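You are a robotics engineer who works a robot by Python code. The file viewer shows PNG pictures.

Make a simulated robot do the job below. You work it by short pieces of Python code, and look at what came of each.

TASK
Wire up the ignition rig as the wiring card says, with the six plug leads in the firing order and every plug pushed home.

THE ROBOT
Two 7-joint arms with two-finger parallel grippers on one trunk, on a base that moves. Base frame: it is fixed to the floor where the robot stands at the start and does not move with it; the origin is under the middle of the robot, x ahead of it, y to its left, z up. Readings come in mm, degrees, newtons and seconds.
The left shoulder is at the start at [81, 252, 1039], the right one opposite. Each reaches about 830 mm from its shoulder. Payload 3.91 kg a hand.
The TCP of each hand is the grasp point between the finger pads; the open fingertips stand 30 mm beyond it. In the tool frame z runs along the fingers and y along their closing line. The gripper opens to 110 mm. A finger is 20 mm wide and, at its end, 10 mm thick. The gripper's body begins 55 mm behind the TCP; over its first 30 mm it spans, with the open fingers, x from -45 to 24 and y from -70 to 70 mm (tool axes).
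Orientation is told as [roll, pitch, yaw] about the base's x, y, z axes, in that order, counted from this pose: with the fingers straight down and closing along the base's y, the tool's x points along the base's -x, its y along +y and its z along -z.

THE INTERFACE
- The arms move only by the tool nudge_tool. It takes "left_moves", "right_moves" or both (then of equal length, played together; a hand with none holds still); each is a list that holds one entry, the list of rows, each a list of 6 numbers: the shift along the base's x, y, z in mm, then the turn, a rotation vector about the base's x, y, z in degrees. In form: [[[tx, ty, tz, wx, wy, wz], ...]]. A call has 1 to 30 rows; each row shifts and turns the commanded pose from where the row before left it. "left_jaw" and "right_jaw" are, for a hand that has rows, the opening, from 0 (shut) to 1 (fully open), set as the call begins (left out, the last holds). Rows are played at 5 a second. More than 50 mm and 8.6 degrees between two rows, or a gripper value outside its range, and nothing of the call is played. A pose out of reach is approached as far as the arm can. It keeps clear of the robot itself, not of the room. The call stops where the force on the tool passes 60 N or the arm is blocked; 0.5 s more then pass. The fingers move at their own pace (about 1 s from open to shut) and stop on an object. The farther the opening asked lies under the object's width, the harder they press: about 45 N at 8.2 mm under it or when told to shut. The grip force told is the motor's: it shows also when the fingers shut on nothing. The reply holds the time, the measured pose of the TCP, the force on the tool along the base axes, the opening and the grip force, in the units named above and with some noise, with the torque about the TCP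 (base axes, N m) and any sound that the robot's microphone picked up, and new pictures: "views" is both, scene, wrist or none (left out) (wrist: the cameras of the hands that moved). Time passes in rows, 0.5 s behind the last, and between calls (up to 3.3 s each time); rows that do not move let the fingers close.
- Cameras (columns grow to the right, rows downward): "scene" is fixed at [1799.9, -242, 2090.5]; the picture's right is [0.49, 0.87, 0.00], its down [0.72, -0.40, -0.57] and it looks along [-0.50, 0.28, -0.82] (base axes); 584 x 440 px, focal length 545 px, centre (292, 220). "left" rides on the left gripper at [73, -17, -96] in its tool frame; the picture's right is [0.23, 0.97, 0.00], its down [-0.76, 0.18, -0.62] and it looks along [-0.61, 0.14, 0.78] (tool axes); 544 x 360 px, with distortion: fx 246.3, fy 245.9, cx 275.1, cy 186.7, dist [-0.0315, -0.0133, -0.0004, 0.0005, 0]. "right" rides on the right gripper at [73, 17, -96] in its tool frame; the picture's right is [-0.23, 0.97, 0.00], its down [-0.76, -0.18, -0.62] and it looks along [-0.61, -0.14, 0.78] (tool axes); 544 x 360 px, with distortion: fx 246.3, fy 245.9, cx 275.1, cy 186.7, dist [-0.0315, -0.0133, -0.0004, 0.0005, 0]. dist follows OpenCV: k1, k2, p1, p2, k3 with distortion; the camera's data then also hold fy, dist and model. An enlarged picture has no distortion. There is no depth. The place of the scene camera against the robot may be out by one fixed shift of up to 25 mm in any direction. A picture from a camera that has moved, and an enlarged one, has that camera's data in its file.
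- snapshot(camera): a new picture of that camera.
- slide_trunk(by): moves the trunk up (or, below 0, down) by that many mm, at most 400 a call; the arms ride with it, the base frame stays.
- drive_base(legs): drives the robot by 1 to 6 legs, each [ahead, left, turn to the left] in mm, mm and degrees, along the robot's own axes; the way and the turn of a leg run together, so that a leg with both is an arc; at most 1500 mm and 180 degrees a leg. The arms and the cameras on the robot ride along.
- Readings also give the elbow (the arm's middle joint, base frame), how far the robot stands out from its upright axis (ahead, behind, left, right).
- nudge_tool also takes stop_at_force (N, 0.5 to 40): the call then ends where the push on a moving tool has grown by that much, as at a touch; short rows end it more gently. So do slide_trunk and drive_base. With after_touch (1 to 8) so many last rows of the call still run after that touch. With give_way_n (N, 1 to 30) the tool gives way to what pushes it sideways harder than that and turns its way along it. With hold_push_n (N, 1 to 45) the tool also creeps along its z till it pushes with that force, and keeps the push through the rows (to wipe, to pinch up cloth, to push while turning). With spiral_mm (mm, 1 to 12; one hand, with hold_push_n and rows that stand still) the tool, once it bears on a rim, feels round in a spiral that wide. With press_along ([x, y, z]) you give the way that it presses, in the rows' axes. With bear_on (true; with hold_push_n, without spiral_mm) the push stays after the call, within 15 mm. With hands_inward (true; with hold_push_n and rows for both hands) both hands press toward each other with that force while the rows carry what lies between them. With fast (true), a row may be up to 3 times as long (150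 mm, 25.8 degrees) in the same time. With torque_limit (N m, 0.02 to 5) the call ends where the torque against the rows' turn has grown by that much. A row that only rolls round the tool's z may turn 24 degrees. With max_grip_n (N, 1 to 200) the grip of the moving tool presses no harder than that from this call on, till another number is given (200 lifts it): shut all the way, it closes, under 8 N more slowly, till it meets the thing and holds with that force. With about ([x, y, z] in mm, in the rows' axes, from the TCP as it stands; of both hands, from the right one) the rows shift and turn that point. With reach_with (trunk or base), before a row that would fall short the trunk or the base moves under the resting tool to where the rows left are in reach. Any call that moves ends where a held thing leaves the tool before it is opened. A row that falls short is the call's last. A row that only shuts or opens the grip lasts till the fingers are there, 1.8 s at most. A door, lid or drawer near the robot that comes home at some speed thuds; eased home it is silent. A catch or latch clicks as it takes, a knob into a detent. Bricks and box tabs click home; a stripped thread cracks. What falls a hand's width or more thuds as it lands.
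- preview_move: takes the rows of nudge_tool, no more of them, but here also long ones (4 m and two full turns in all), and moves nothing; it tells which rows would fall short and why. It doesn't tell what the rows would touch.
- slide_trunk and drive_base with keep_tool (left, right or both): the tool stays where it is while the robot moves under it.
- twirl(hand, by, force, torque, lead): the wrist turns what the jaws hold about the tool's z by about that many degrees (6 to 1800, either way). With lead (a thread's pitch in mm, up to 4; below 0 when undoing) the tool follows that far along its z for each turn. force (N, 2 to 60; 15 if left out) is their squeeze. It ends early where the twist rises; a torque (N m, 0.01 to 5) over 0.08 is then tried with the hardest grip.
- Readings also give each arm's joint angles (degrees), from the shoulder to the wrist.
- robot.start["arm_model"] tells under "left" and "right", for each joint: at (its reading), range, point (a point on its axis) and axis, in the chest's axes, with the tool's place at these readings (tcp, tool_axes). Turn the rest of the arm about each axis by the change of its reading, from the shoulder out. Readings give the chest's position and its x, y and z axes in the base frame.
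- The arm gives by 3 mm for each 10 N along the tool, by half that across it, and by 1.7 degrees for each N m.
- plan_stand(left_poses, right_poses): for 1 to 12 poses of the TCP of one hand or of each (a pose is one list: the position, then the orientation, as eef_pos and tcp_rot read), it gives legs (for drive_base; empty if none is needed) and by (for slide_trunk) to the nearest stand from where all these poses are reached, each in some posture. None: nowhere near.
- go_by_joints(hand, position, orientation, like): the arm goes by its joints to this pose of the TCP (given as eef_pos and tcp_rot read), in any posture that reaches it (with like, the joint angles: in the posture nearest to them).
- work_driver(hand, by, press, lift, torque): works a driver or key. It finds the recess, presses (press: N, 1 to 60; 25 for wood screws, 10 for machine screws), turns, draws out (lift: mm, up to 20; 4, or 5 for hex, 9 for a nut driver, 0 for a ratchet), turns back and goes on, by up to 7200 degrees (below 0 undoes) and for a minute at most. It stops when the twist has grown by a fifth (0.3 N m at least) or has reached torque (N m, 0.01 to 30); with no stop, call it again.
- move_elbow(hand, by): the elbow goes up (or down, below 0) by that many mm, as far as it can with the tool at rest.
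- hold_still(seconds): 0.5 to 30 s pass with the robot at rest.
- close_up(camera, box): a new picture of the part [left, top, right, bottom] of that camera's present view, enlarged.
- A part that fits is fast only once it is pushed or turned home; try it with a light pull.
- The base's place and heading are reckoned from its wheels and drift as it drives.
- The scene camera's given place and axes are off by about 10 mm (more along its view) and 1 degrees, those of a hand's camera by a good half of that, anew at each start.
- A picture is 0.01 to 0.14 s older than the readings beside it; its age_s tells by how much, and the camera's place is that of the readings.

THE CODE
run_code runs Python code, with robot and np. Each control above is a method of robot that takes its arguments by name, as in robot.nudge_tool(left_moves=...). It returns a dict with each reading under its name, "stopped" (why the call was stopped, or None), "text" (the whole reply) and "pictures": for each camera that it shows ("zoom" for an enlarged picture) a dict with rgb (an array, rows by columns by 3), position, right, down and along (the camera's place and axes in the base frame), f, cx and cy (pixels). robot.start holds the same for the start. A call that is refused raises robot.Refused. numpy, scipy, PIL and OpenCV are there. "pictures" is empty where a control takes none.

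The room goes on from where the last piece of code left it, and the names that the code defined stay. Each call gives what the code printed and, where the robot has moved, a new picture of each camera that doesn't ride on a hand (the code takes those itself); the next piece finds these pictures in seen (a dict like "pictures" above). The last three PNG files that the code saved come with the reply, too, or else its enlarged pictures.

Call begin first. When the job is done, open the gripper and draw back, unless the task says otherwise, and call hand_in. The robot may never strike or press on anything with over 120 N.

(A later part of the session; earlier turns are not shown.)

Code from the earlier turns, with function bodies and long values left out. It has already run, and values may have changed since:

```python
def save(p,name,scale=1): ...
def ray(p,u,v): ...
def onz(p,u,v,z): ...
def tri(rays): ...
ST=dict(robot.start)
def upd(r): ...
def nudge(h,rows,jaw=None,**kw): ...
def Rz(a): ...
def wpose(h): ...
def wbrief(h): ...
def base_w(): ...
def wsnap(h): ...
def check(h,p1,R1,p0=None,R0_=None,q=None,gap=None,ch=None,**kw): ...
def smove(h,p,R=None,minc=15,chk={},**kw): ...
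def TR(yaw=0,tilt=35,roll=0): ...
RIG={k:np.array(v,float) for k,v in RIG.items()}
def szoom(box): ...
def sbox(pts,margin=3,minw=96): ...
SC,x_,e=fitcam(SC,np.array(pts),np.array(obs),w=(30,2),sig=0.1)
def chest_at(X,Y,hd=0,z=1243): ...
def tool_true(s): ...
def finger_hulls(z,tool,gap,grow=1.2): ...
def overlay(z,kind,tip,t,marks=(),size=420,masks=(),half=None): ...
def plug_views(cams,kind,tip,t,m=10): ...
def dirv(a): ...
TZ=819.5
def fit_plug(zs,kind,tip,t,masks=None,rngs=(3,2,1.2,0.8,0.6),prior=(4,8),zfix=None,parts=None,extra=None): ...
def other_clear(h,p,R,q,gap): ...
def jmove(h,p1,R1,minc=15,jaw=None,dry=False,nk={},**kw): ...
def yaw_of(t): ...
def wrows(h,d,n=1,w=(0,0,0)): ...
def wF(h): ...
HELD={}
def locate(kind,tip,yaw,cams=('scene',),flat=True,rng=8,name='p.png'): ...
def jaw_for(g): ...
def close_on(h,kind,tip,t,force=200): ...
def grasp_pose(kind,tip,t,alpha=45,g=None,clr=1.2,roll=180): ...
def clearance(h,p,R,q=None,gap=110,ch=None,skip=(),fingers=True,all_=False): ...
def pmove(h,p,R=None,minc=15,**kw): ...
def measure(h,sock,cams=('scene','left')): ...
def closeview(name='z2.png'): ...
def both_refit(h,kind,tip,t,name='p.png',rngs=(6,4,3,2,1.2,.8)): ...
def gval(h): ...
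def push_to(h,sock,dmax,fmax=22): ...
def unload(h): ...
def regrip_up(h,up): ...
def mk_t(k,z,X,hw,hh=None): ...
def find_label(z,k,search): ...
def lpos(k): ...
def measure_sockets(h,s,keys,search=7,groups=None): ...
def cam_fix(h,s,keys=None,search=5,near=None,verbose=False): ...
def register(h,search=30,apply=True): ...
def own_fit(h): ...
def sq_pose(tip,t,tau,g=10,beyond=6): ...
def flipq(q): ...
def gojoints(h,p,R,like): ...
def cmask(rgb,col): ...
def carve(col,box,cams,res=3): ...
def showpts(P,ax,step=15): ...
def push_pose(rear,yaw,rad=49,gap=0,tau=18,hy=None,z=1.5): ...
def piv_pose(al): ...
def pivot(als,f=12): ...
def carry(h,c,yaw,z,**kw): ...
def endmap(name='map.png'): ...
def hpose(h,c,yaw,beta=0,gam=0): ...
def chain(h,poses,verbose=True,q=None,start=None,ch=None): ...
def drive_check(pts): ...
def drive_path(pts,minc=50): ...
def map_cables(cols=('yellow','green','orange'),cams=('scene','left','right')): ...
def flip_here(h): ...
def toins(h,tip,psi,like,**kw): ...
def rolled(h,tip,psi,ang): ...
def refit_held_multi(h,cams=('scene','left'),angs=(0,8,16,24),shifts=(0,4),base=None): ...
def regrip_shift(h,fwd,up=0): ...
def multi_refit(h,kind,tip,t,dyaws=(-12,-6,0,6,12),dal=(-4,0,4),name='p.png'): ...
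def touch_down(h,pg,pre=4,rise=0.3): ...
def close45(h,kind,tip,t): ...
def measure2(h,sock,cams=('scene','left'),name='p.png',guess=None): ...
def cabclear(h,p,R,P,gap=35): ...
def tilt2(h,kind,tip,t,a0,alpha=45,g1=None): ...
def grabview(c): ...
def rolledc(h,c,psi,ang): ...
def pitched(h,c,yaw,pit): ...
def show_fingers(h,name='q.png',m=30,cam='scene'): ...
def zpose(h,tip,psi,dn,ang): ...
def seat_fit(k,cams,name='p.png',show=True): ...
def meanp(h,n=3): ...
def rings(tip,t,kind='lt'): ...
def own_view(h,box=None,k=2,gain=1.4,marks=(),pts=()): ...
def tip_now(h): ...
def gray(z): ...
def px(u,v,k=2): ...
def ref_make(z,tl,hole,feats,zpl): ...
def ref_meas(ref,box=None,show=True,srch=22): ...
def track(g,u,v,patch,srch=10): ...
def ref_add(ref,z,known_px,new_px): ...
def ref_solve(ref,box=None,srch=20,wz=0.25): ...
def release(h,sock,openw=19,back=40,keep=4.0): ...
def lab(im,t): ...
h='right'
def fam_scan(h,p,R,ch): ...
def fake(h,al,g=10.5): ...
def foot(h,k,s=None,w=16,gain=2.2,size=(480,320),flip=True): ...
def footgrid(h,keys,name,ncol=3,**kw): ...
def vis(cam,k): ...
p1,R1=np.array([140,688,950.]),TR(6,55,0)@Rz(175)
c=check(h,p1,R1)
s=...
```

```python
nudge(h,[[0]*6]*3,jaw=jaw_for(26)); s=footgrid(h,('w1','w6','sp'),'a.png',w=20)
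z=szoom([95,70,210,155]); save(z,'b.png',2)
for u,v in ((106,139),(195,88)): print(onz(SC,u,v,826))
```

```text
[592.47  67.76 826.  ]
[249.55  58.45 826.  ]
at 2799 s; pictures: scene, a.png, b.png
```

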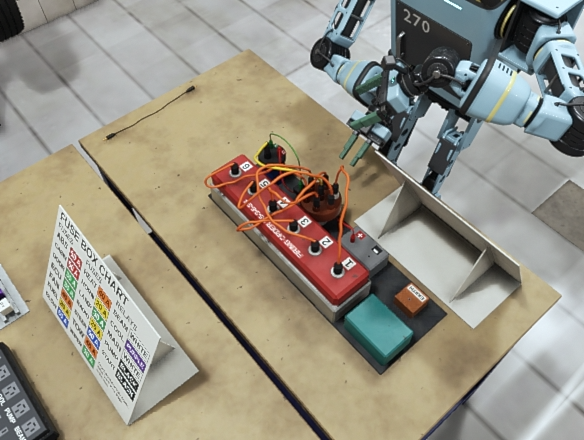

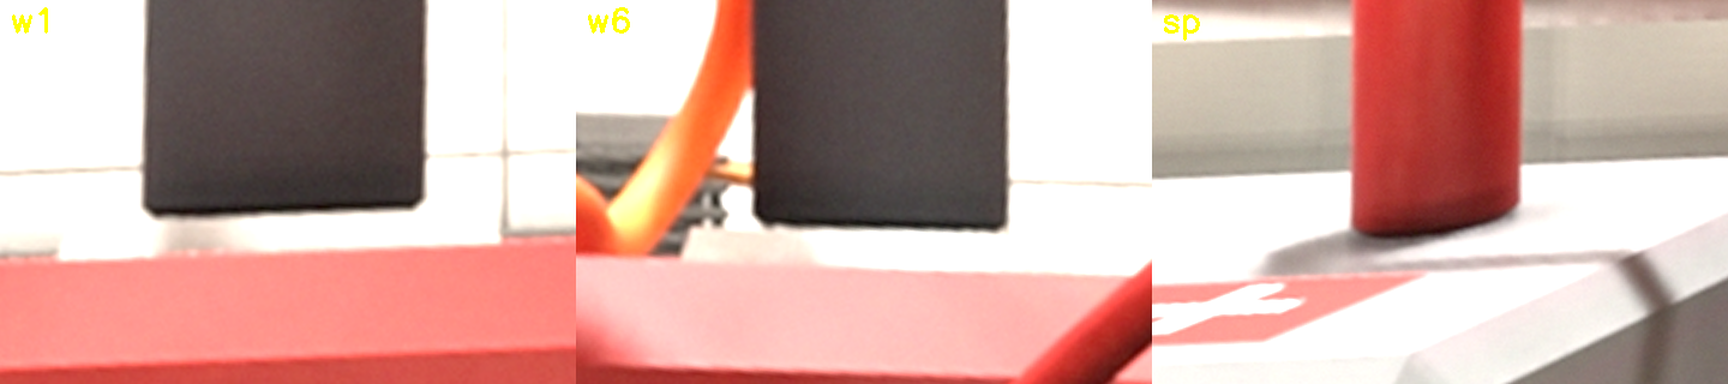

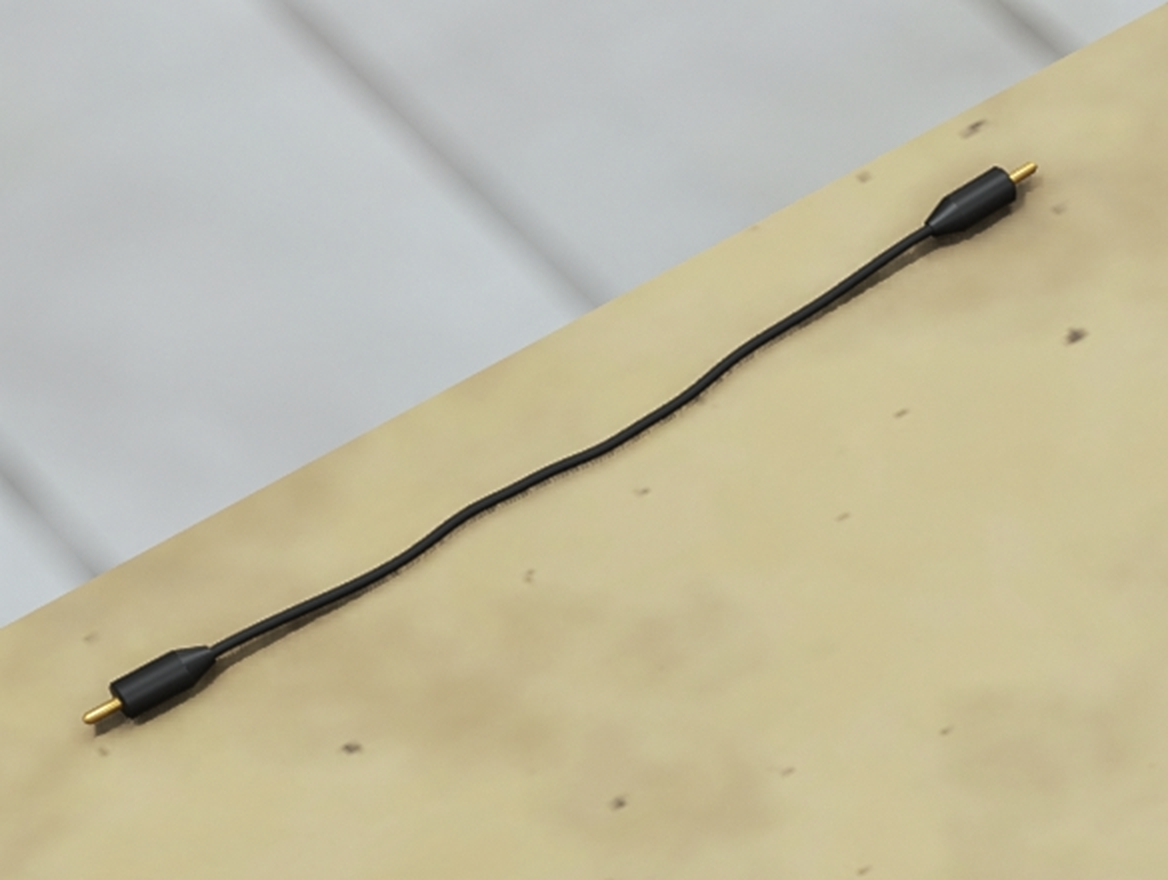

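```python
A=onz(z,1037/2,166/2,826); B=onz(z,930/2,230/2,826); print(A,B,yaw_of(A-B))
tK,dK=locate('lt',A,yaw_of(A-B),cams=('scene',),flat=True)
pg,Rg=grasp_pose('lt',tK,dK,90,g=11.5,roll=0)
for b in ((-297,330),(-270,380),(-297,280)):
    ch=chest_at(*b,0); print(b,fam_scan(h,pg,Rg,ch)[1],fam_scan(h,pg+[0,60,330],Rg,ch)[1])
pmove(h,np.array([150,560,990.]),TR(6,50,0)@Rz(175),step=20,astep=5,minc=20,stop_at_force=4)
r=upd(robot.move_elbow(hand='right',by=200)); wbrief(h)
```

```text
[237.21  52.98 826.  ] [281.47  55.28 826.  ] -177.02693355003683
lt tip [237.44  51.76 826.  ] yaw -176.5 pitch -0.0 [(112, 112)]
(-297, 330) (116, 47, 194, [88, 34, -100, 66, 86, -68, 31]) (67, 27, 434, [133, 27, -120, 73, 120, -85, 33])
(-270, 380) (113, 45, 193, [84, 43, -95, 73, 81, -70, 29]) (67, 27, 427, [136, 37, -120, 81, 117, -86, 33])
(-297, 280) (112, 45, 192, [86, 29, -97, 66, 82, -70, 36]) (70, 28, 430, [130, 22, -114, 71, 118, -87, 39])
right W [150.16 560.84 994.4 ] z [0.76, 0.08, -0.64] x [-0.63, -0.15, -0.76] F [-0.22 -0.46  0.1 ] gap 25.7 g 0.1 q [50, 23, -61, 124, 1, -96, 56] elb [-60. 267. 999.] stop None
right W [150.2  561.03 993.2 ] z [0.76, 0.08, -0.64] x [-0.63, -0.15, -0.76] F [-0.22 -0.87  0.  ] gap 25.7 g 0.0 q [94, 27, -107, 124, 23, -86, 99] elb [  39.  249. 1190.] stop None
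at 2807 s; pictures: scene, p.png
```

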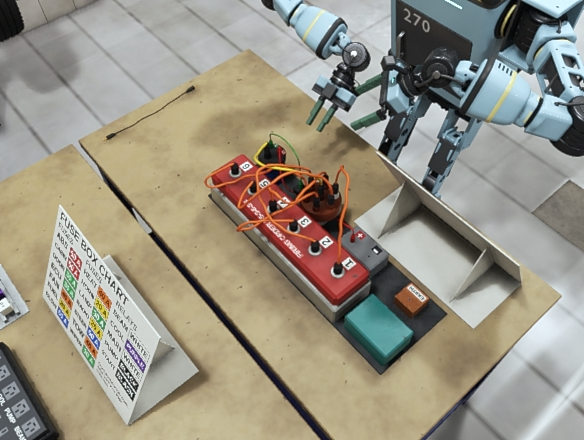

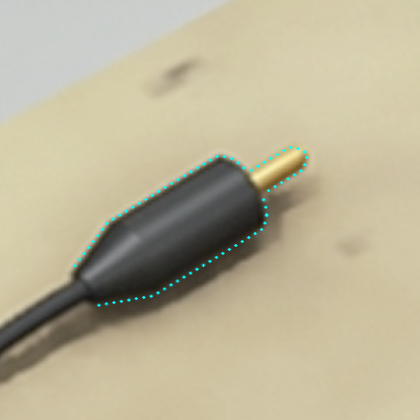

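```python
P=np.array([200,350,1000.]); b=fam_scan(h,P,Rg,None)[1]; print(b)
pmove(h,np.array([150,450,1000.]),wpose(h)[1],step=25,minc=20,stop_at_force=5)
jmove(h,P,Rg,q1=b[3],nk=dict(stop_at_force=6))
p,R=wpose('left'); smove('left',np.array([150,790,1235.]),R,step=20,stop_at_force=5)
drive_path([(-297,330,0)]); print(register('left',search=20)); print(base_w()); wbrief(h); wbrief('left')
```

```text
(91, 36, 278, [105, 48, -103, 96, 91, -79, 45])
right W [151.87 451.3  998.8 ] z [0.76, 0.08, -0.64] x [-0.63, -0.15, -0.76] F [-0.7  0.9 -0.4] gap 25.7 g 0.1 q [99, 48, -112, 133, 19, -75, 94] elb [ -21.  142. 1214.] stop None
right W [ 197.93  347.11 1000.1 ] z [-0.0, 0.0, -1.0] x [-1.0, -0.06, -0.0] F [0.61 0.36 0.5 ] gap 25.7 g 0.0 q [105, 49, -103, 96, 91, -79, 45] elb [ -24.  140. 1243.] stop None
left W [ 151.96  792.09 1233.7 ] z [0.5, -0.58, -0.65] x [0.42, -0.49, 0.76] F [ 0.19 -0.05 -0.2 ] gap 109.5 g 0.1 q [106, 61, -73, 123, 91, -58, -165] elb [-101. 1150. 1265.] stop None
drive clearance (109, 'left', 'card', [-297.0, 591.0, 1.0])
base [-296.16  335.06    0.07] stop None []
register: too few ['n6']
None
[-296.16  335.06    0.07]
right W [ 192.55   53.33 1000.8 ] z [-0.0, 0.0, -1.0] x [-1.0, -0.04, -0.0] F [-0.58  0.15 -0.3 ] gap 25.7 g 0.0 q [105, 49, -103, 97, 91, -79, 45] elb [ -31. -149. 1247.] stop None
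left W [ 155.82  496.51 1234.2 ] z [0.48, -0.59, -0.65] x [0.41, -0.5, 0.76] F [ 0.29 -1.31  0.1 ] gap 109.5 g 0.0 q [106, 61, -73, 123, 91, -58, -165] elb [ -87.  861. 1261.] stop None
at 2824 s; pictures: scene, 6650_zoom.png, 6651_zoom.png, 6652_zoom.png
```

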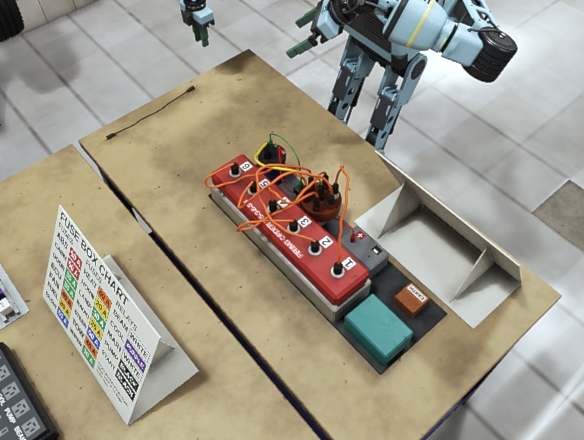

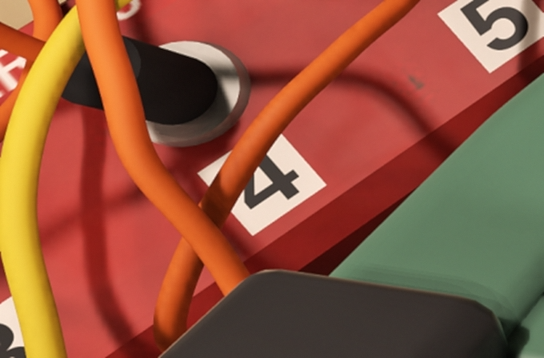

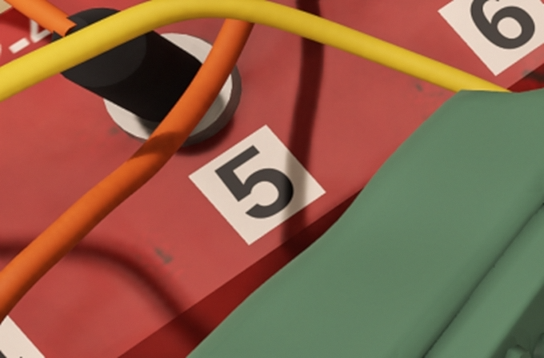

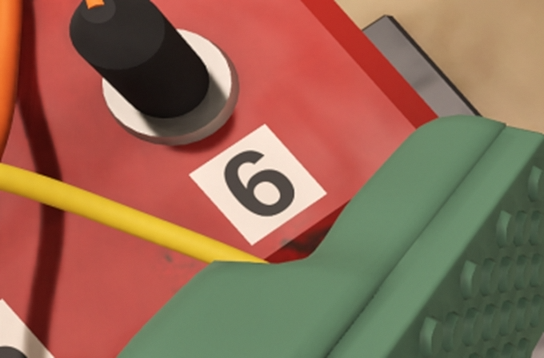

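```python
P=np.array([150,580,1235.]); Rl=TR(15,50,0); b=fam_scan('left',P,Rl,None); print(b)
jmove('left',P,Rl,q1=b[1][3],nk=dict(stop_at_force=6)); print(register('left',search=20)); print(base_w()); save(wsnap('left'),'l.png',2)
pg,Rg=grasp_pose('lt',tK,dK,90,g=11.5,roll=0)
smove(h,pg+[0,0,60],Rg,step=25,stop_at_force=5); smove(h,pg+[0,0,22],Rg,step=12,minc=8,stop_at_force=4); robot.hold_still(seconds=.5)
tb2,tt2=both_refit(h,'lt',tK,dK,rngs=(5,3,2,1.2,.8)); show_fingers(h,'q.png')
```

```text
[(26, 11, 299, [-22, 133, 52, 133, -111, 75, 100]), (26, 11, 299, [-22, 133, 52, 133, 69, -75, -80])]
left W [ 149.99  580.26 1234.  ] z [0.74, 0.2, -0.64] x [0.62, 0.16, 0.77] F [ 0.15  0.17 -0.2 ] gap 109.5 g 0.1 q [123, 54, -88, 134, 61, -98, -91] elb [ -69.  837. 1317.] stop None
reg left 5 dx,dy,dpsi,dz [1.36 3.25 0.08 1.4 ] res 0.18
reg left 8 dx,dy,dpsi,dz [-0.04 -0.04  0.01  1.48] res 0.36
[-0.04 -0.04  0.01  1.48]
[-298.22  332.75   -0.02]
right W [262.61  52.02 909.3 ] z [-0.0, 0.0, -1.0] x [-1.0, -0.06, 0.0] F [ 0.49  0.29 -0.1 ] gap 25.7 g 0.0 q [95, 36, -103, 70, 90, -72, 32] elb [   7.  -94. 1196.] stop None
right W [260.53  54.4  873.8 ] z [0.0, -0.01, -1.0] x [-1.0, -0.06, -0.0] F [-0.46 -0.6  -0.9 ] gap 25.7 g 0.1 q [91, 34, -103, 68, 88, -68, 32] elb [  10.  -81. 1180.] stop None
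refit [237.23  51.6  826.01] yaw -176.2 moved [-0.21 -0.16  0.01] [(49, 49), (101, 96)] body centre in tool [-1.6  -0.99 47.88]
at 2835 s; pictures: scene, l.png, p.png, q.png
```

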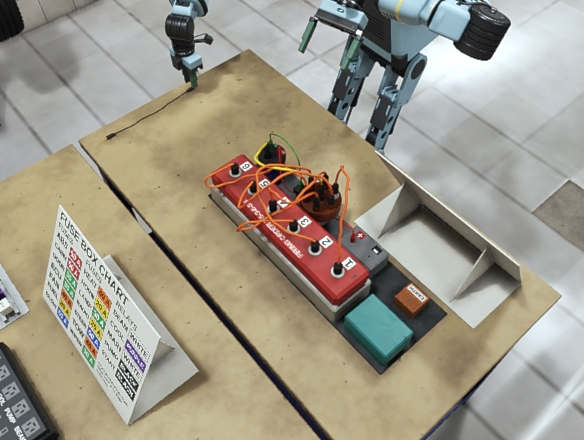

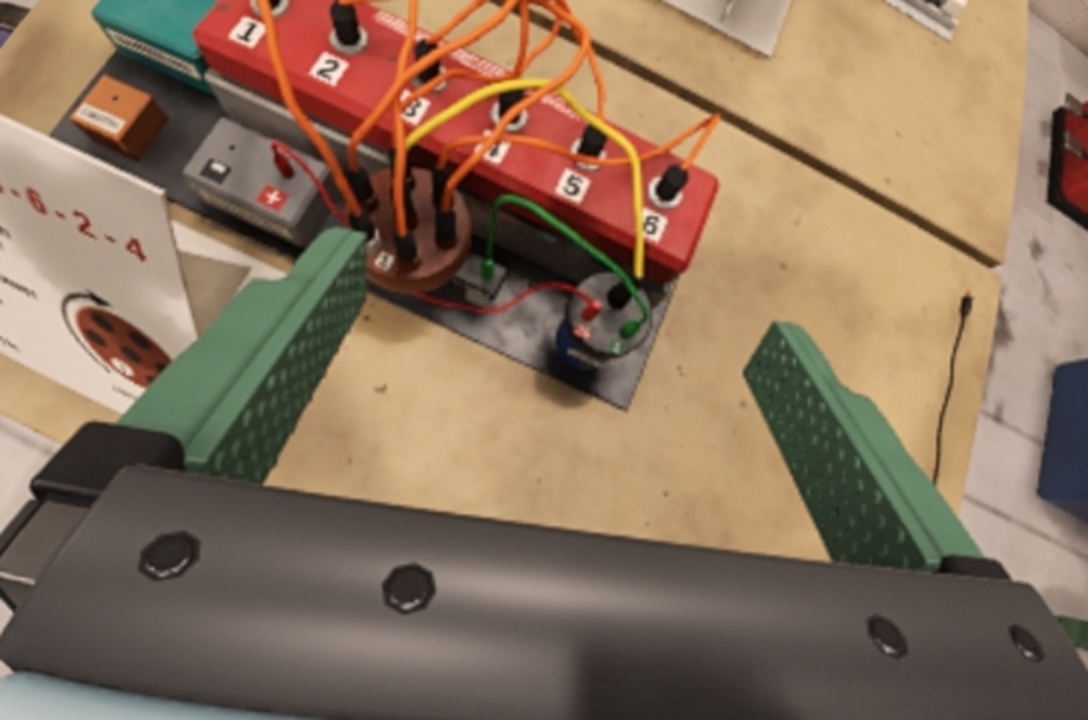

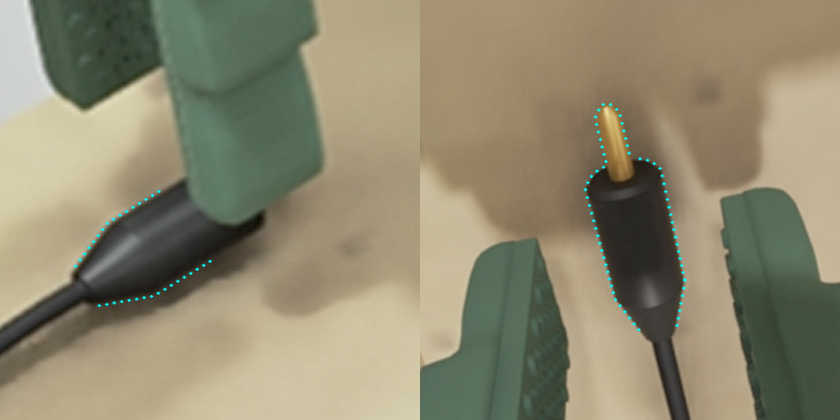

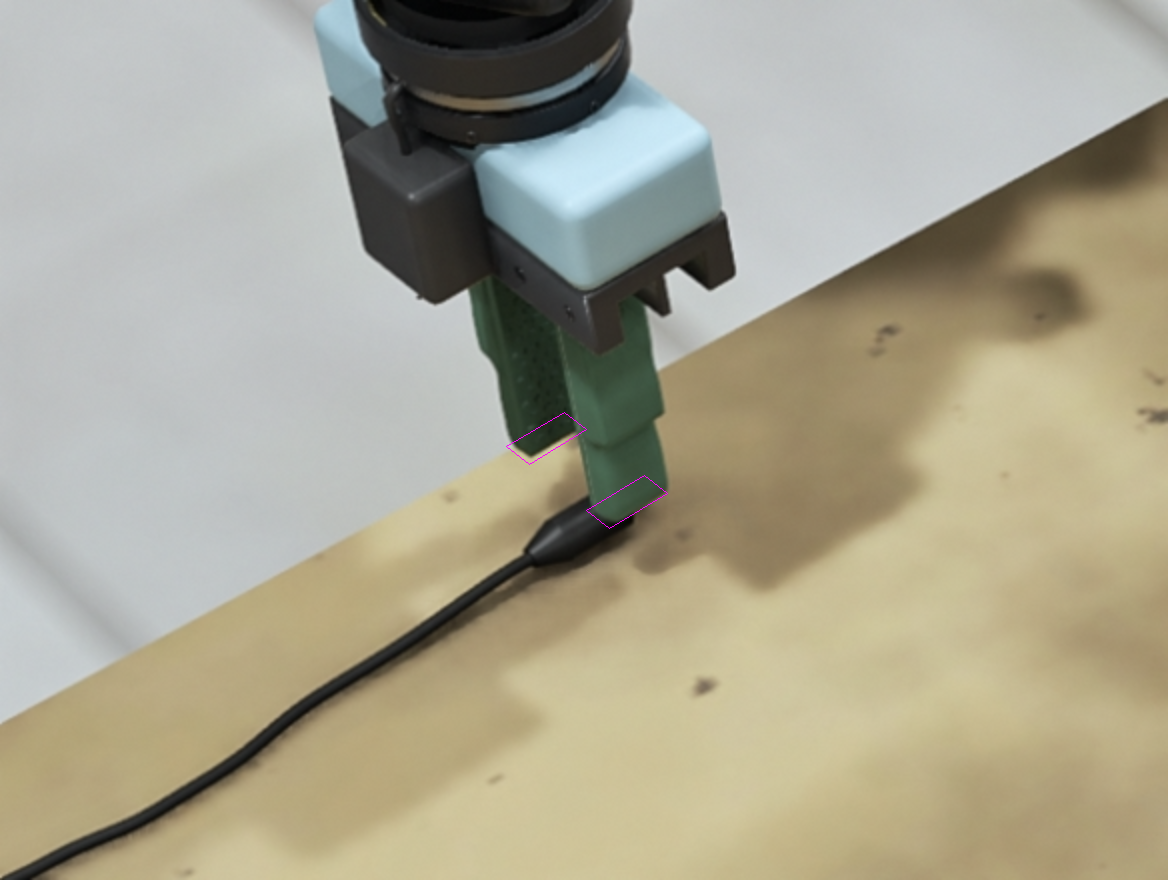

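```python
pg,Rg=grasp_pose('lt',tb2,tt2,90,g=11.5,roll=0); print(touch_down(h,pg,rise=0))
for i in range(3):
    if wF(h)[2]>1.2: break
    nudge(h,wrows(h,[0,0,-0.5],1)+[[0]*6]*2)
print(wF(h)); close_on(h,'lt',tb2,tt2)
H=HELD[h]; p,R=wpose(h); zt=(p+R@np.array([0,0,30]))[2]-TZ; H['tip']=H['tip']+R.T@np.array([0,0,zt]); print(zt,H)
ims=[own_fit(h)]
for d in ([0,0,15],[0,10,25],[0,30,40]):
    r=nudge(h,wrows(h,d,3)+[[0]*6]); ims.append(own_fit(h))
save(np.hstack(ims),'q.png'); show_fingers(h,'p.png')
```

```text
touch True [-1.3  -1.67  0.  ] F [ 0.53 -0.75  1.  ]
True
[-1.07 -1.79  3.3 ]
closed gap 11.3 g 44.7 [22.08  0.   23.55] [ 1.  0. -0.]
0.10009138513316884 {'kind': 'lt', 'tip': array([22.08, -0.  , 23.45]), 't': array([ 1.,  0., -0.])}
own: axis depth from corner 16.75 y 0.07 gap 11.3 [(35, 33)]
own: axis depth from corner 16.89 y 0.13 gap 12.3 [(37, 34)]
own: axis depth from corner 16.86 y 0.14 gap 11.3 [(34, 31)]
own: axis depth from corner 16.83 y 0.13 gap 11.3 [(35, 33)]
at 2844 s; pictures: scene, q.png, p.png
```

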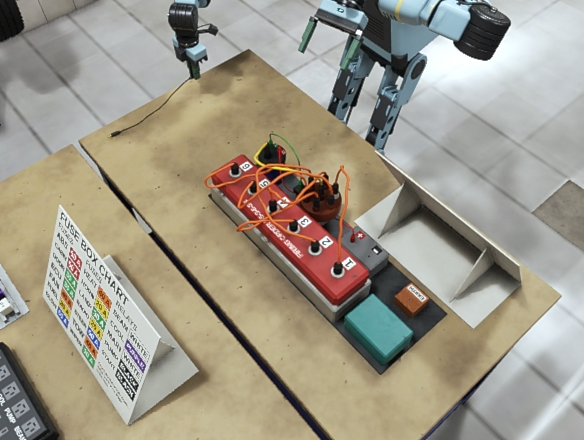

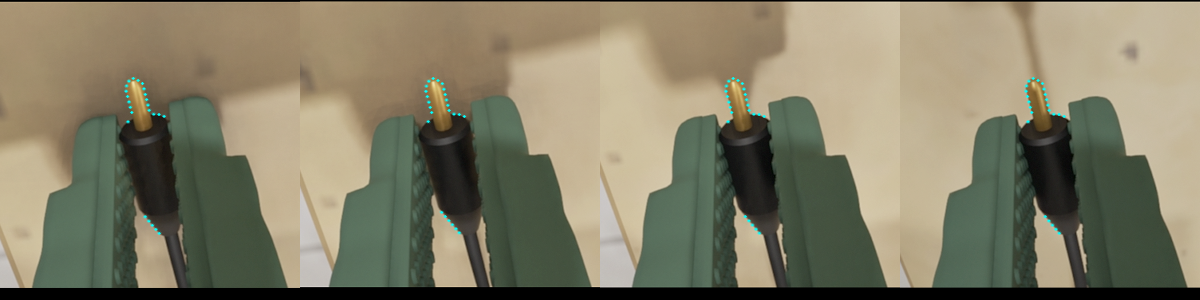

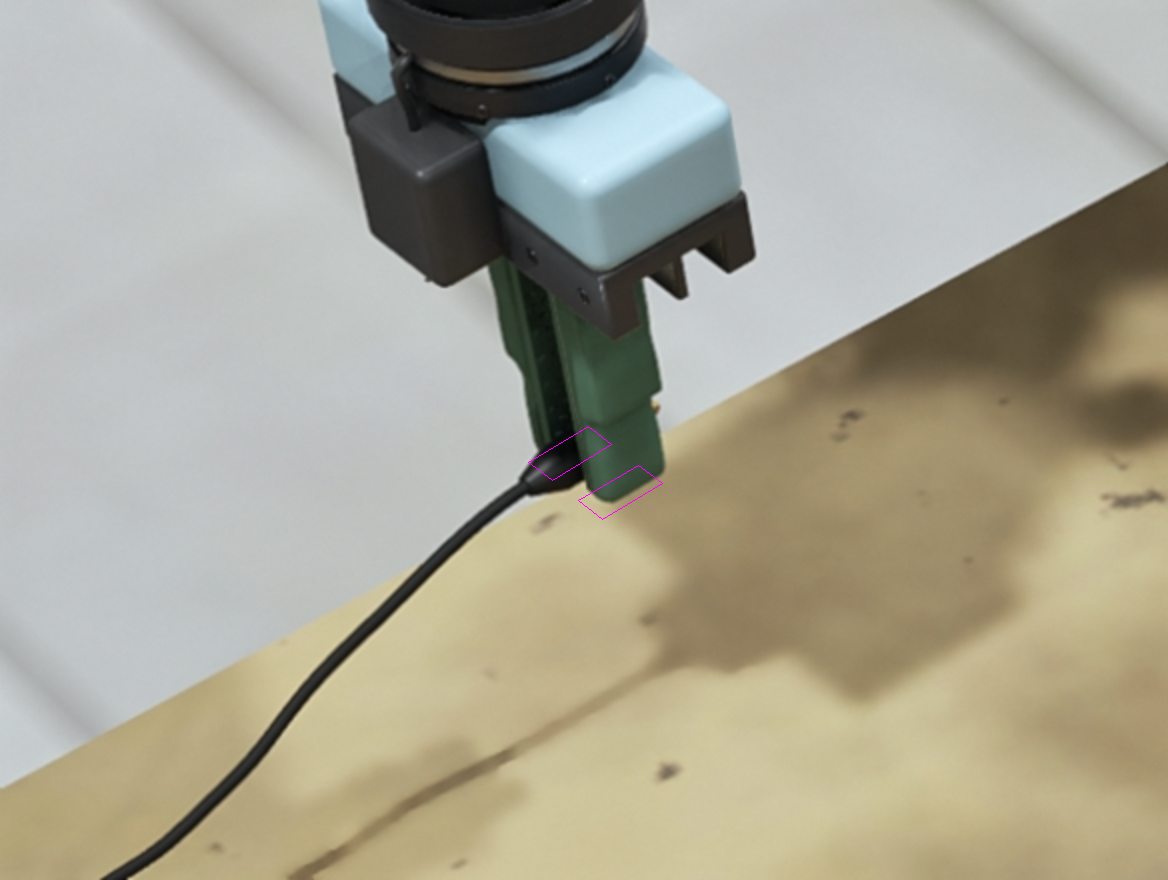

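```python
p,R=wpose(h)
for P in ([275,170,1040],[275,240,1140],[250,280,1235]): smove(h,np.array(P,float),R,step=15,stop_at_force=4); own_fit(h)
robot.hold_still(seconds=4)
for psi in (-20,-30,-45):
    Rl=TR(psi,55,0); P=np.array([270,280,910.])-Rl@np.array([0,0,17.]); print(psi,clearance('left',P,Rl,gap=40),fam_scan('left',P,Rl,None))
z=szoom([150,0,290,190]); save(z,'a.png',2); save(wsnap('left'),'l.png',2)
```

```text
right W [ 275.57  170.36 1039.2 ] z [0.0, -0.01, -1.0] x [-1.0, -0.06, -0.0] F [0.61 0.77 1.1 ] gap 11.3 g 45.2 q [106, 23, -99, 70, 95, -84, 42] elb [  38.  -27. 1256.] stop None
own: axis depth from corner 16.74 y 0.13 gap 11.3 [(35, 35)]
right W [ 276.06  241.11 1139.7 ] z [0.0, -0.01, -1.0] x [-1.0, -0.06, 0.0] F [-0.87 -0.19 -0.4 ] gap 11.3 g 45.1 q [114, 13, -94, 61, 100, -94, 44] elb [  47.   36. 1303.] stop None
own: axis depth from corner 16.82 y 0.0 gap 11.3 [(35, 35)]
right W [ 248.12  279.03 1233.8 ] z [0.01, 0.0, -1.0] x [-1.0, -0.06, -0.01] F [ 0.43 -0.73 -0.3 ] gap 11.3 g 45.0 q [122, 8, -90, 58, 105, -102, 48] elb [  38.   63. 1353.] stop None
own: axis depth from corner 16.65 y 0.23 gap 11.3 [(35, 32)]
-20 (74.9, 'table', [-10.0, -20.0, 30.0]) [(11, 4, 198, [109, -4, -139, 88, -160, 48, 126]), (89, 36, 139, [73, 13, -89, 88, 9, -59, -105])]
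-30 (74.9, 'table', [-10.0, -20.0, 30.0]) [None, (98, 39, 123, [74, 16, -90, 89, 13, -48, -113])]
-45 (74.9, 'table', [-10.0, -20.0, 30.0]) [(38, 15, 127, [61, 17, -69, 86, -149, 40, 24]), (107, 43, 110, [82, 20, -98, 86, 26, -30, -123])]
at 2868 s; pictures: scene, a.png, l.png
```

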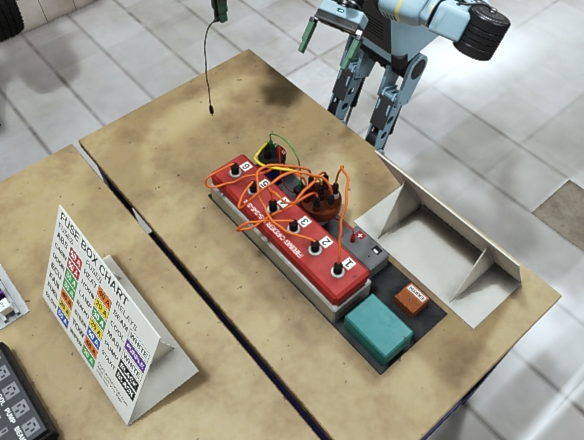

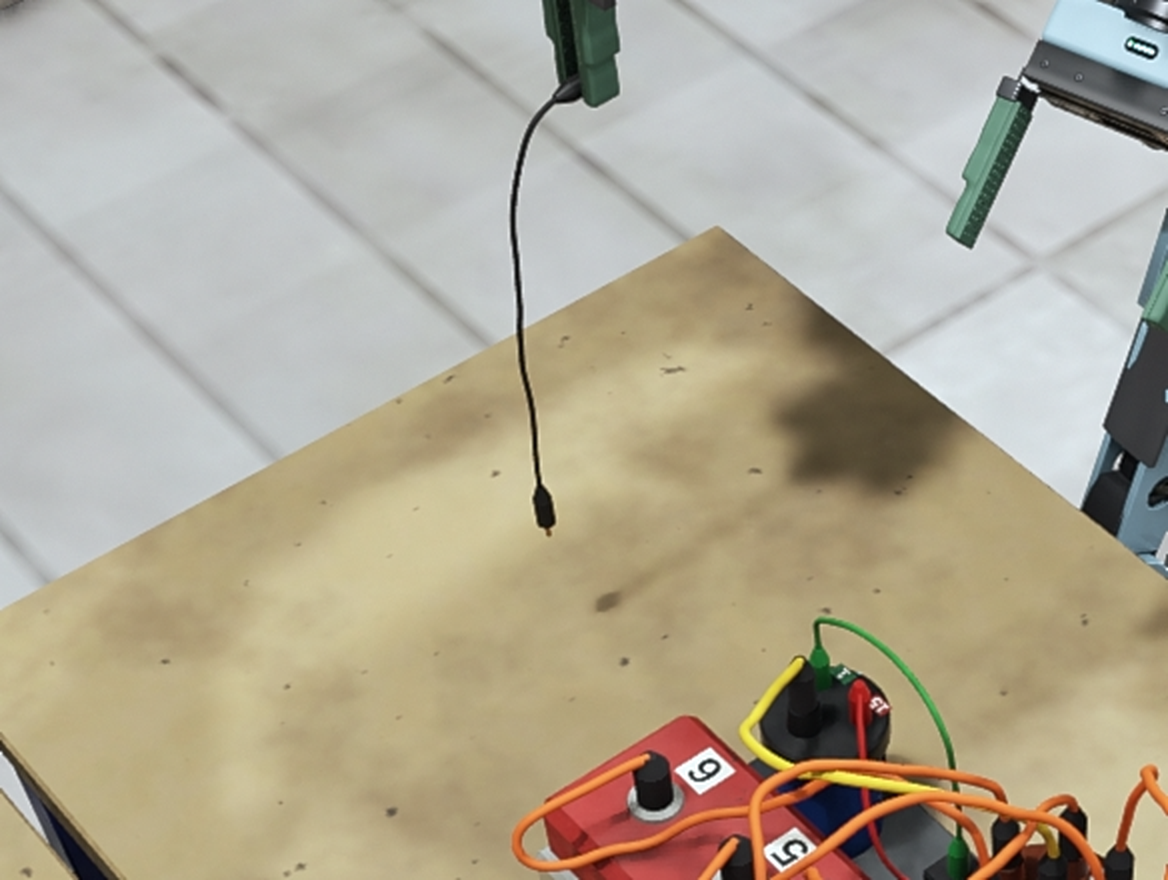

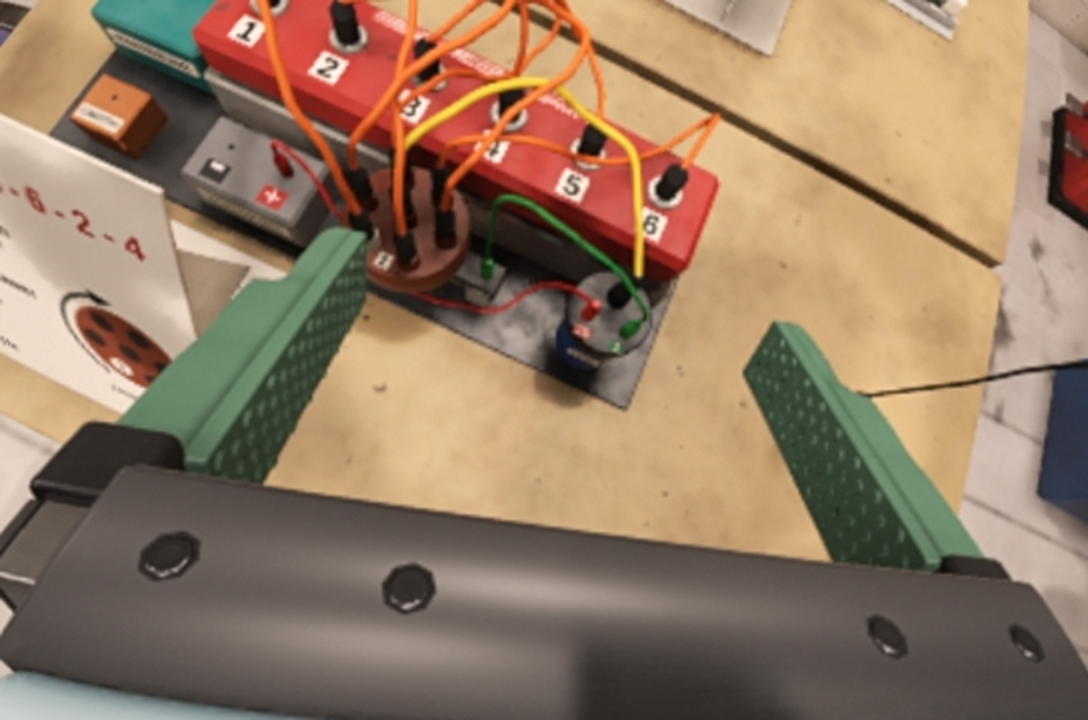

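```python
L='left'; Rl=TR(-30,55,0)
P1=np.array([150,440,1060.]); b=fam_scan(L,P1,TR(-15,55,0),None); print(b)
P2=np.array([215,340,965.])
print(chain(L,[(P1,TR(-15,55,0)),(P2,Rl)]))
c=jmove(L,P1,TR(-15,55,0),dry=True)
if c['ok'] and c['other']>40:
    jmove(L,P1,TR(-15,55,0),jaw=jaw_for(45),nk=dict(stop_at_force=6)); c=check(L,P2,Rl); print(c,other_clear(L,P2,Rl,c['q'],45))
    smove(L,P2,Rl,step=20,stop_at_force=5); robot.hold_still(seconds=2)
sl=wsnap(L); save(sl,'l.png',2); sc=szoom([180,70,260,140]); save(sc,'a.png',1.5)
```

```text
[(18, 7, 168, [117, 37, -120, 135, -157, 70, 105]), (23, 9, 111, [33, 12, -30, 135, 3, -94, -158])]
[ 150.  440. 1060.] {'ok': np.True_, 'clear': (115.0, 'card', 'arm'), 'margin': 5.5, 'jump': 5, 'q': [89.0, 43.0, -91.0, 135.0, 21.0, -79.0, -97.0]}
[215. 340. 965.] {'ok': np.True_, 'clear': (91.3, 'card', 'arm'), 'margin': 12.4, 'jump': 4, 'q': [77.0, 28.0, -90.0, 108.0, 15.0, -56.0, -112.0]}
True
{'ok': True, 'clear': (118.8, 'plugs', [-10.0, -65.0, 30.0]), 'other': 156, 'margin': 6, 'jump': 7, 'q1': [99, 42, -102, 135, 22, -76, -89], 'n': 7}
left W [ 150.91  440.14 1059.  ] z [0.79, -0.21, -0.58] x [0.56, -0.15, 0.82] F [-0.17 -0.27  0.6 ] gap 45.1 g 0.0 q [101, 42, -104, 135, 22, -76, -88] elb [  -6.  786. 1225.] stop None
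{'ok': np.True_, 'clear': (92.4, 'card', 'arm'), 'margin': 12.7, 'jump': 4, 'q': array([  86.,   28., -100.,  108.,   15.,  -54., -102.])} 131.4104746741242
left W [213.38 339.82 964.2 ] z [0.71, -0.41, -0.57] x [0.5, -0.28, 0.82] F [-0.24 -0.14  0.9 ] gap 45.1 g 0.0 q [92, 26, -108, 108, 14, -52, -94] elb [  27.  705. 1176.] stop None
at 2885 s; pictures: scene, l.png, a.png
```

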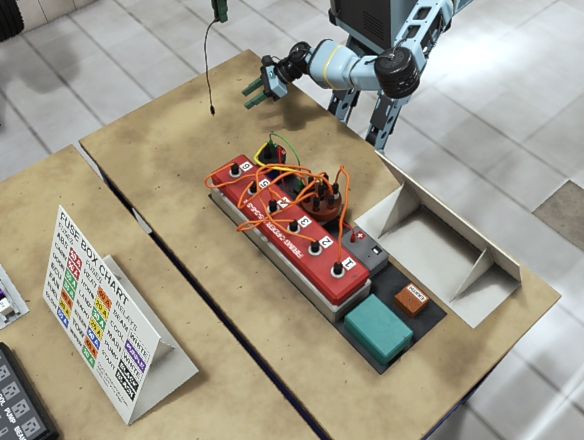

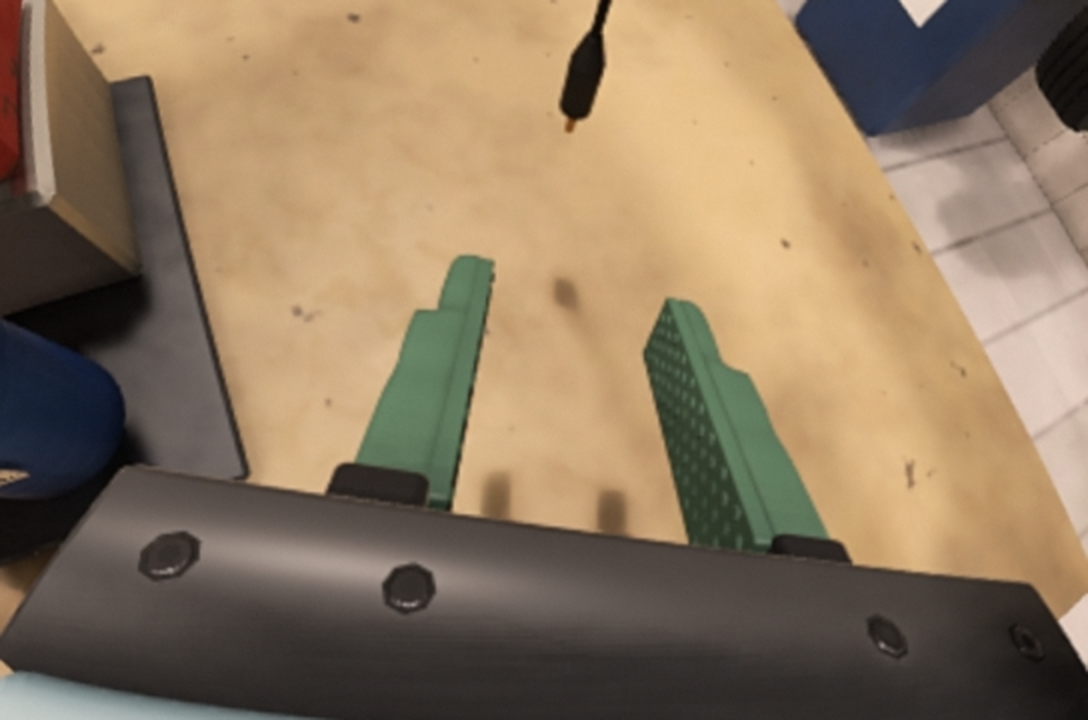

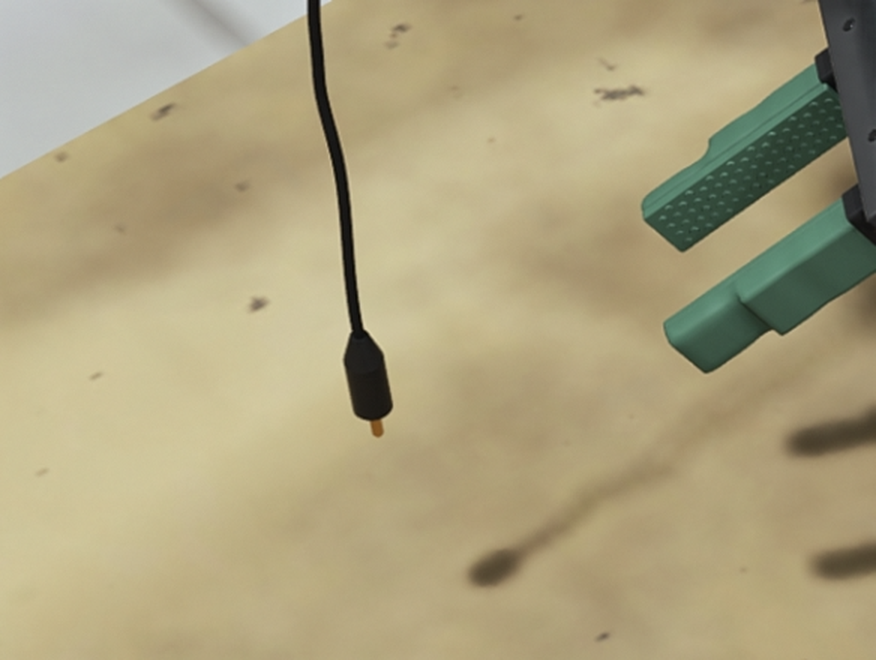

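```python
X,e=tri([ray(sc,378/1.5,436/1.5),ray(sl,569/2,131/2)]); Xr,e2=tri([ray(sc,358/1.5,335/1.5),ray(sl,596/2,31/2)]); print(X,e,Xr,e2,np.linalg.norm(X-Xr))
def air_fit(tip,t,hh='left',name='p.png',rngs=(5,3,2,1.2,.8)):
    s=wsnap(hh); tl=tool_true(s); zs=plug_views(['scene',hh],'lt',tip,t,m=14); masks=[finger_hulls(z,tl,ST[hh+'_finger_gap'],2) for z in zs]
    tp,tt,info=fit_plug(zs,'lt',tip,t,masks,rngs=rngs,prior=(8,8)); p,R=tl
    print('tip',tp,'tilt',np.degrees(tt[:2]),info,'| in tool',R.T@(tp-p),R.T@tt)
    save(np.hstack([overlay(z,'lt',tp,tt,masks=m) for z,m in zip(zs,masks)]),name); return tp,tt,tl
tp,tt,tl=air_fit(X,(X-Xr)/np.linalg.norm(X-Xr)); robot.hold_still(seconds=.7); tp,tt,tl=air_fit(tp,tt); robot.hold_still(seconds=1.1); tp,tt,tl=air_fit(tp,tt)
```

```text
[321.48 284.22 908.99] [0.2, 0.2] [322.7  285.05 953.86] [0.0, 0.0] 44.89374235293768
tip [321.86 283.97 908.28] tilt [-0.76 -1.17] [(91, 64), (116, 105)] | in tool [ 22.74  -3.82 131.85] [-0.82  0.02  0.57]
tip [321.83 283.9  908.21] tilt [-0.74 -1.16] [(91, 57), (116, 107)] | in tool [ 22.67  -3.86 131.87] [-0.82  0.02  0.57]
tip [321.79 283.95 908.29] tilt [-0.81 -1.12] [(91, 65), (116, 107)] | in tool [ 22.71  -3.88 131.78] [-0.82  0.02  0.57]
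at 2887 s; pictures: scene, p.png
```

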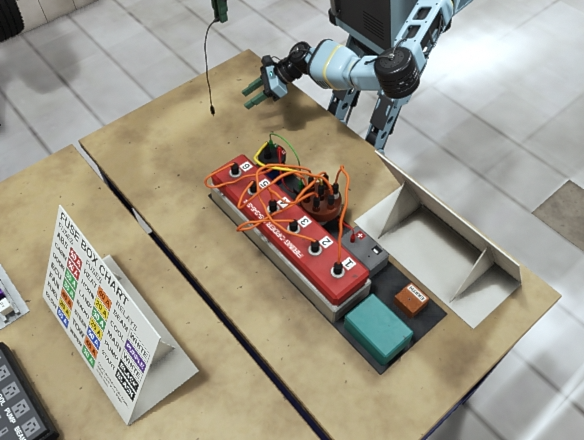

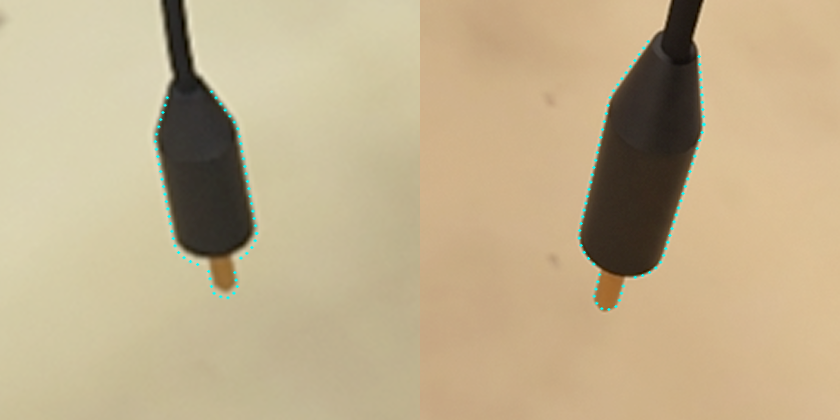

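```python
TT=np.array([-.819,0,.574]); TIP=np.array([0,0,30.])+23.5*TT-3.8*np.array([.574,0,.819]); print(TIP)
def air_step(tp,tt,tl,short=0,step=10):
    p,R=tl; d=tp-(p+R@TIP)-short*dirv(yaw_of(R[:,2])); print('move',d)
    r=nudge(L,wrows(L,d,max(1,int(np.ceil(np.linalg.norm(d)/step))))+[[0]*6]*2,stop_at_force=4); robot.hold_still(seconds=.6); return air_fit(tp,tt,rngs=(3,2,1.2,.8))
tp,tt,tl=air_step(tp,tt,tl,short=30)
nudge(L,[[0]*6]*2,jaw=jaw_for(30))
tp,tt,tl=air_step(tp,tt,tl,short=0,step=6); show_fingers(L,'q.png')
```

```text
[-21.43   0.    40.38]
move [ 62.8  -31.56 -16.35]
tip [321.91 283.9  909.82] tilt [-1.02 -2.12] [(92, 85), (90, 63)] | in tool [-2.09  1.46 62.57] [-0.82  0.04  0.58]
move [ 24.67 -15.82   3.13]
tip [322.37 284.12 908.78] tilt [ 0.09 -1.88] [(14, 14), (73, 73)] | in tool [-23.24  -1.4   43.34] [-0.81  0.03  0.59]
at 2895 s; pictures: scene, p.png, q.png
```

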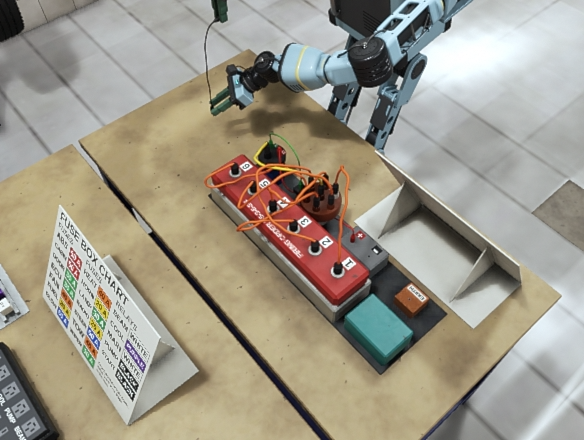

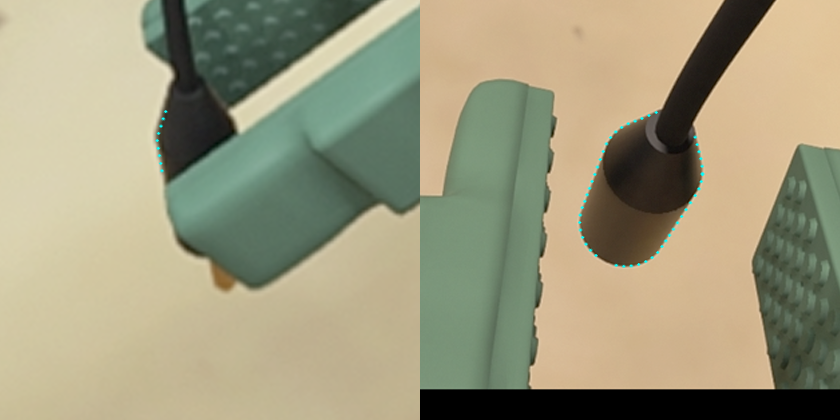

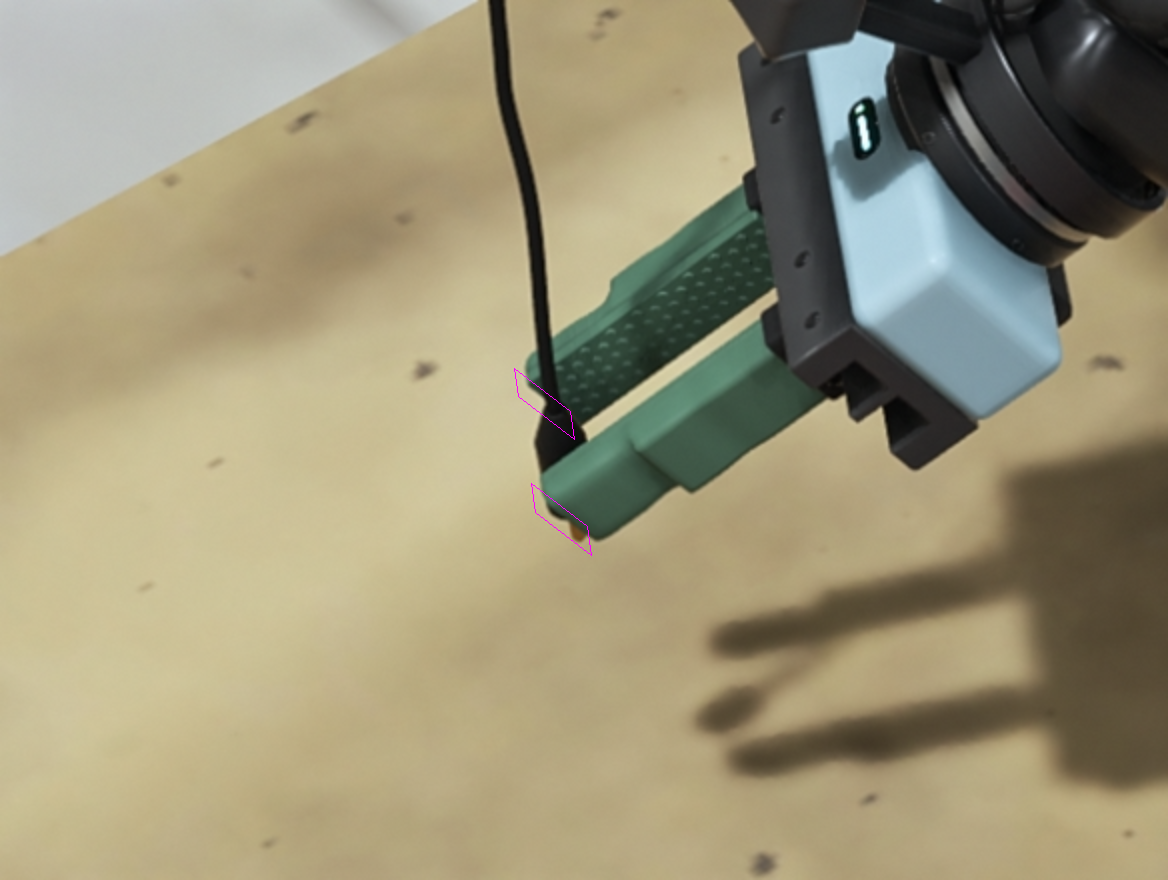

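```python
p,R=wpose(L); fw=dirv(yaw_of(R[:,2])); lf=np.cross([0,0,1],fw)
r=nudge(L,wrows(L,2.5*fw+1.2*lf+[0,0,-3.5],2)+[[0]*6]*2); nudge(L,[[0]*6]*2,jaw=jaw_for(19)); robot.hold_still(seconds=.6)
tp,tt,tl=air_fit(tp,tt,rngs=(3,2,1.2,.8))
z=szoom(sbox([tp+[0,0,22]],minw=20)); save(np.clip(np.array(z['rgb'])*1.3,0,255),'a.png',1.8)
```

```text
tip [322.4  283.67 907.35] tilt [-0.02 -1.51] [(3, 3), (53, 53)] | in tool [-22.11  -0.32  39.17] [-0.81  0.02  0.58]
at 2897 s; pictures: scene, p.png, a.png
```

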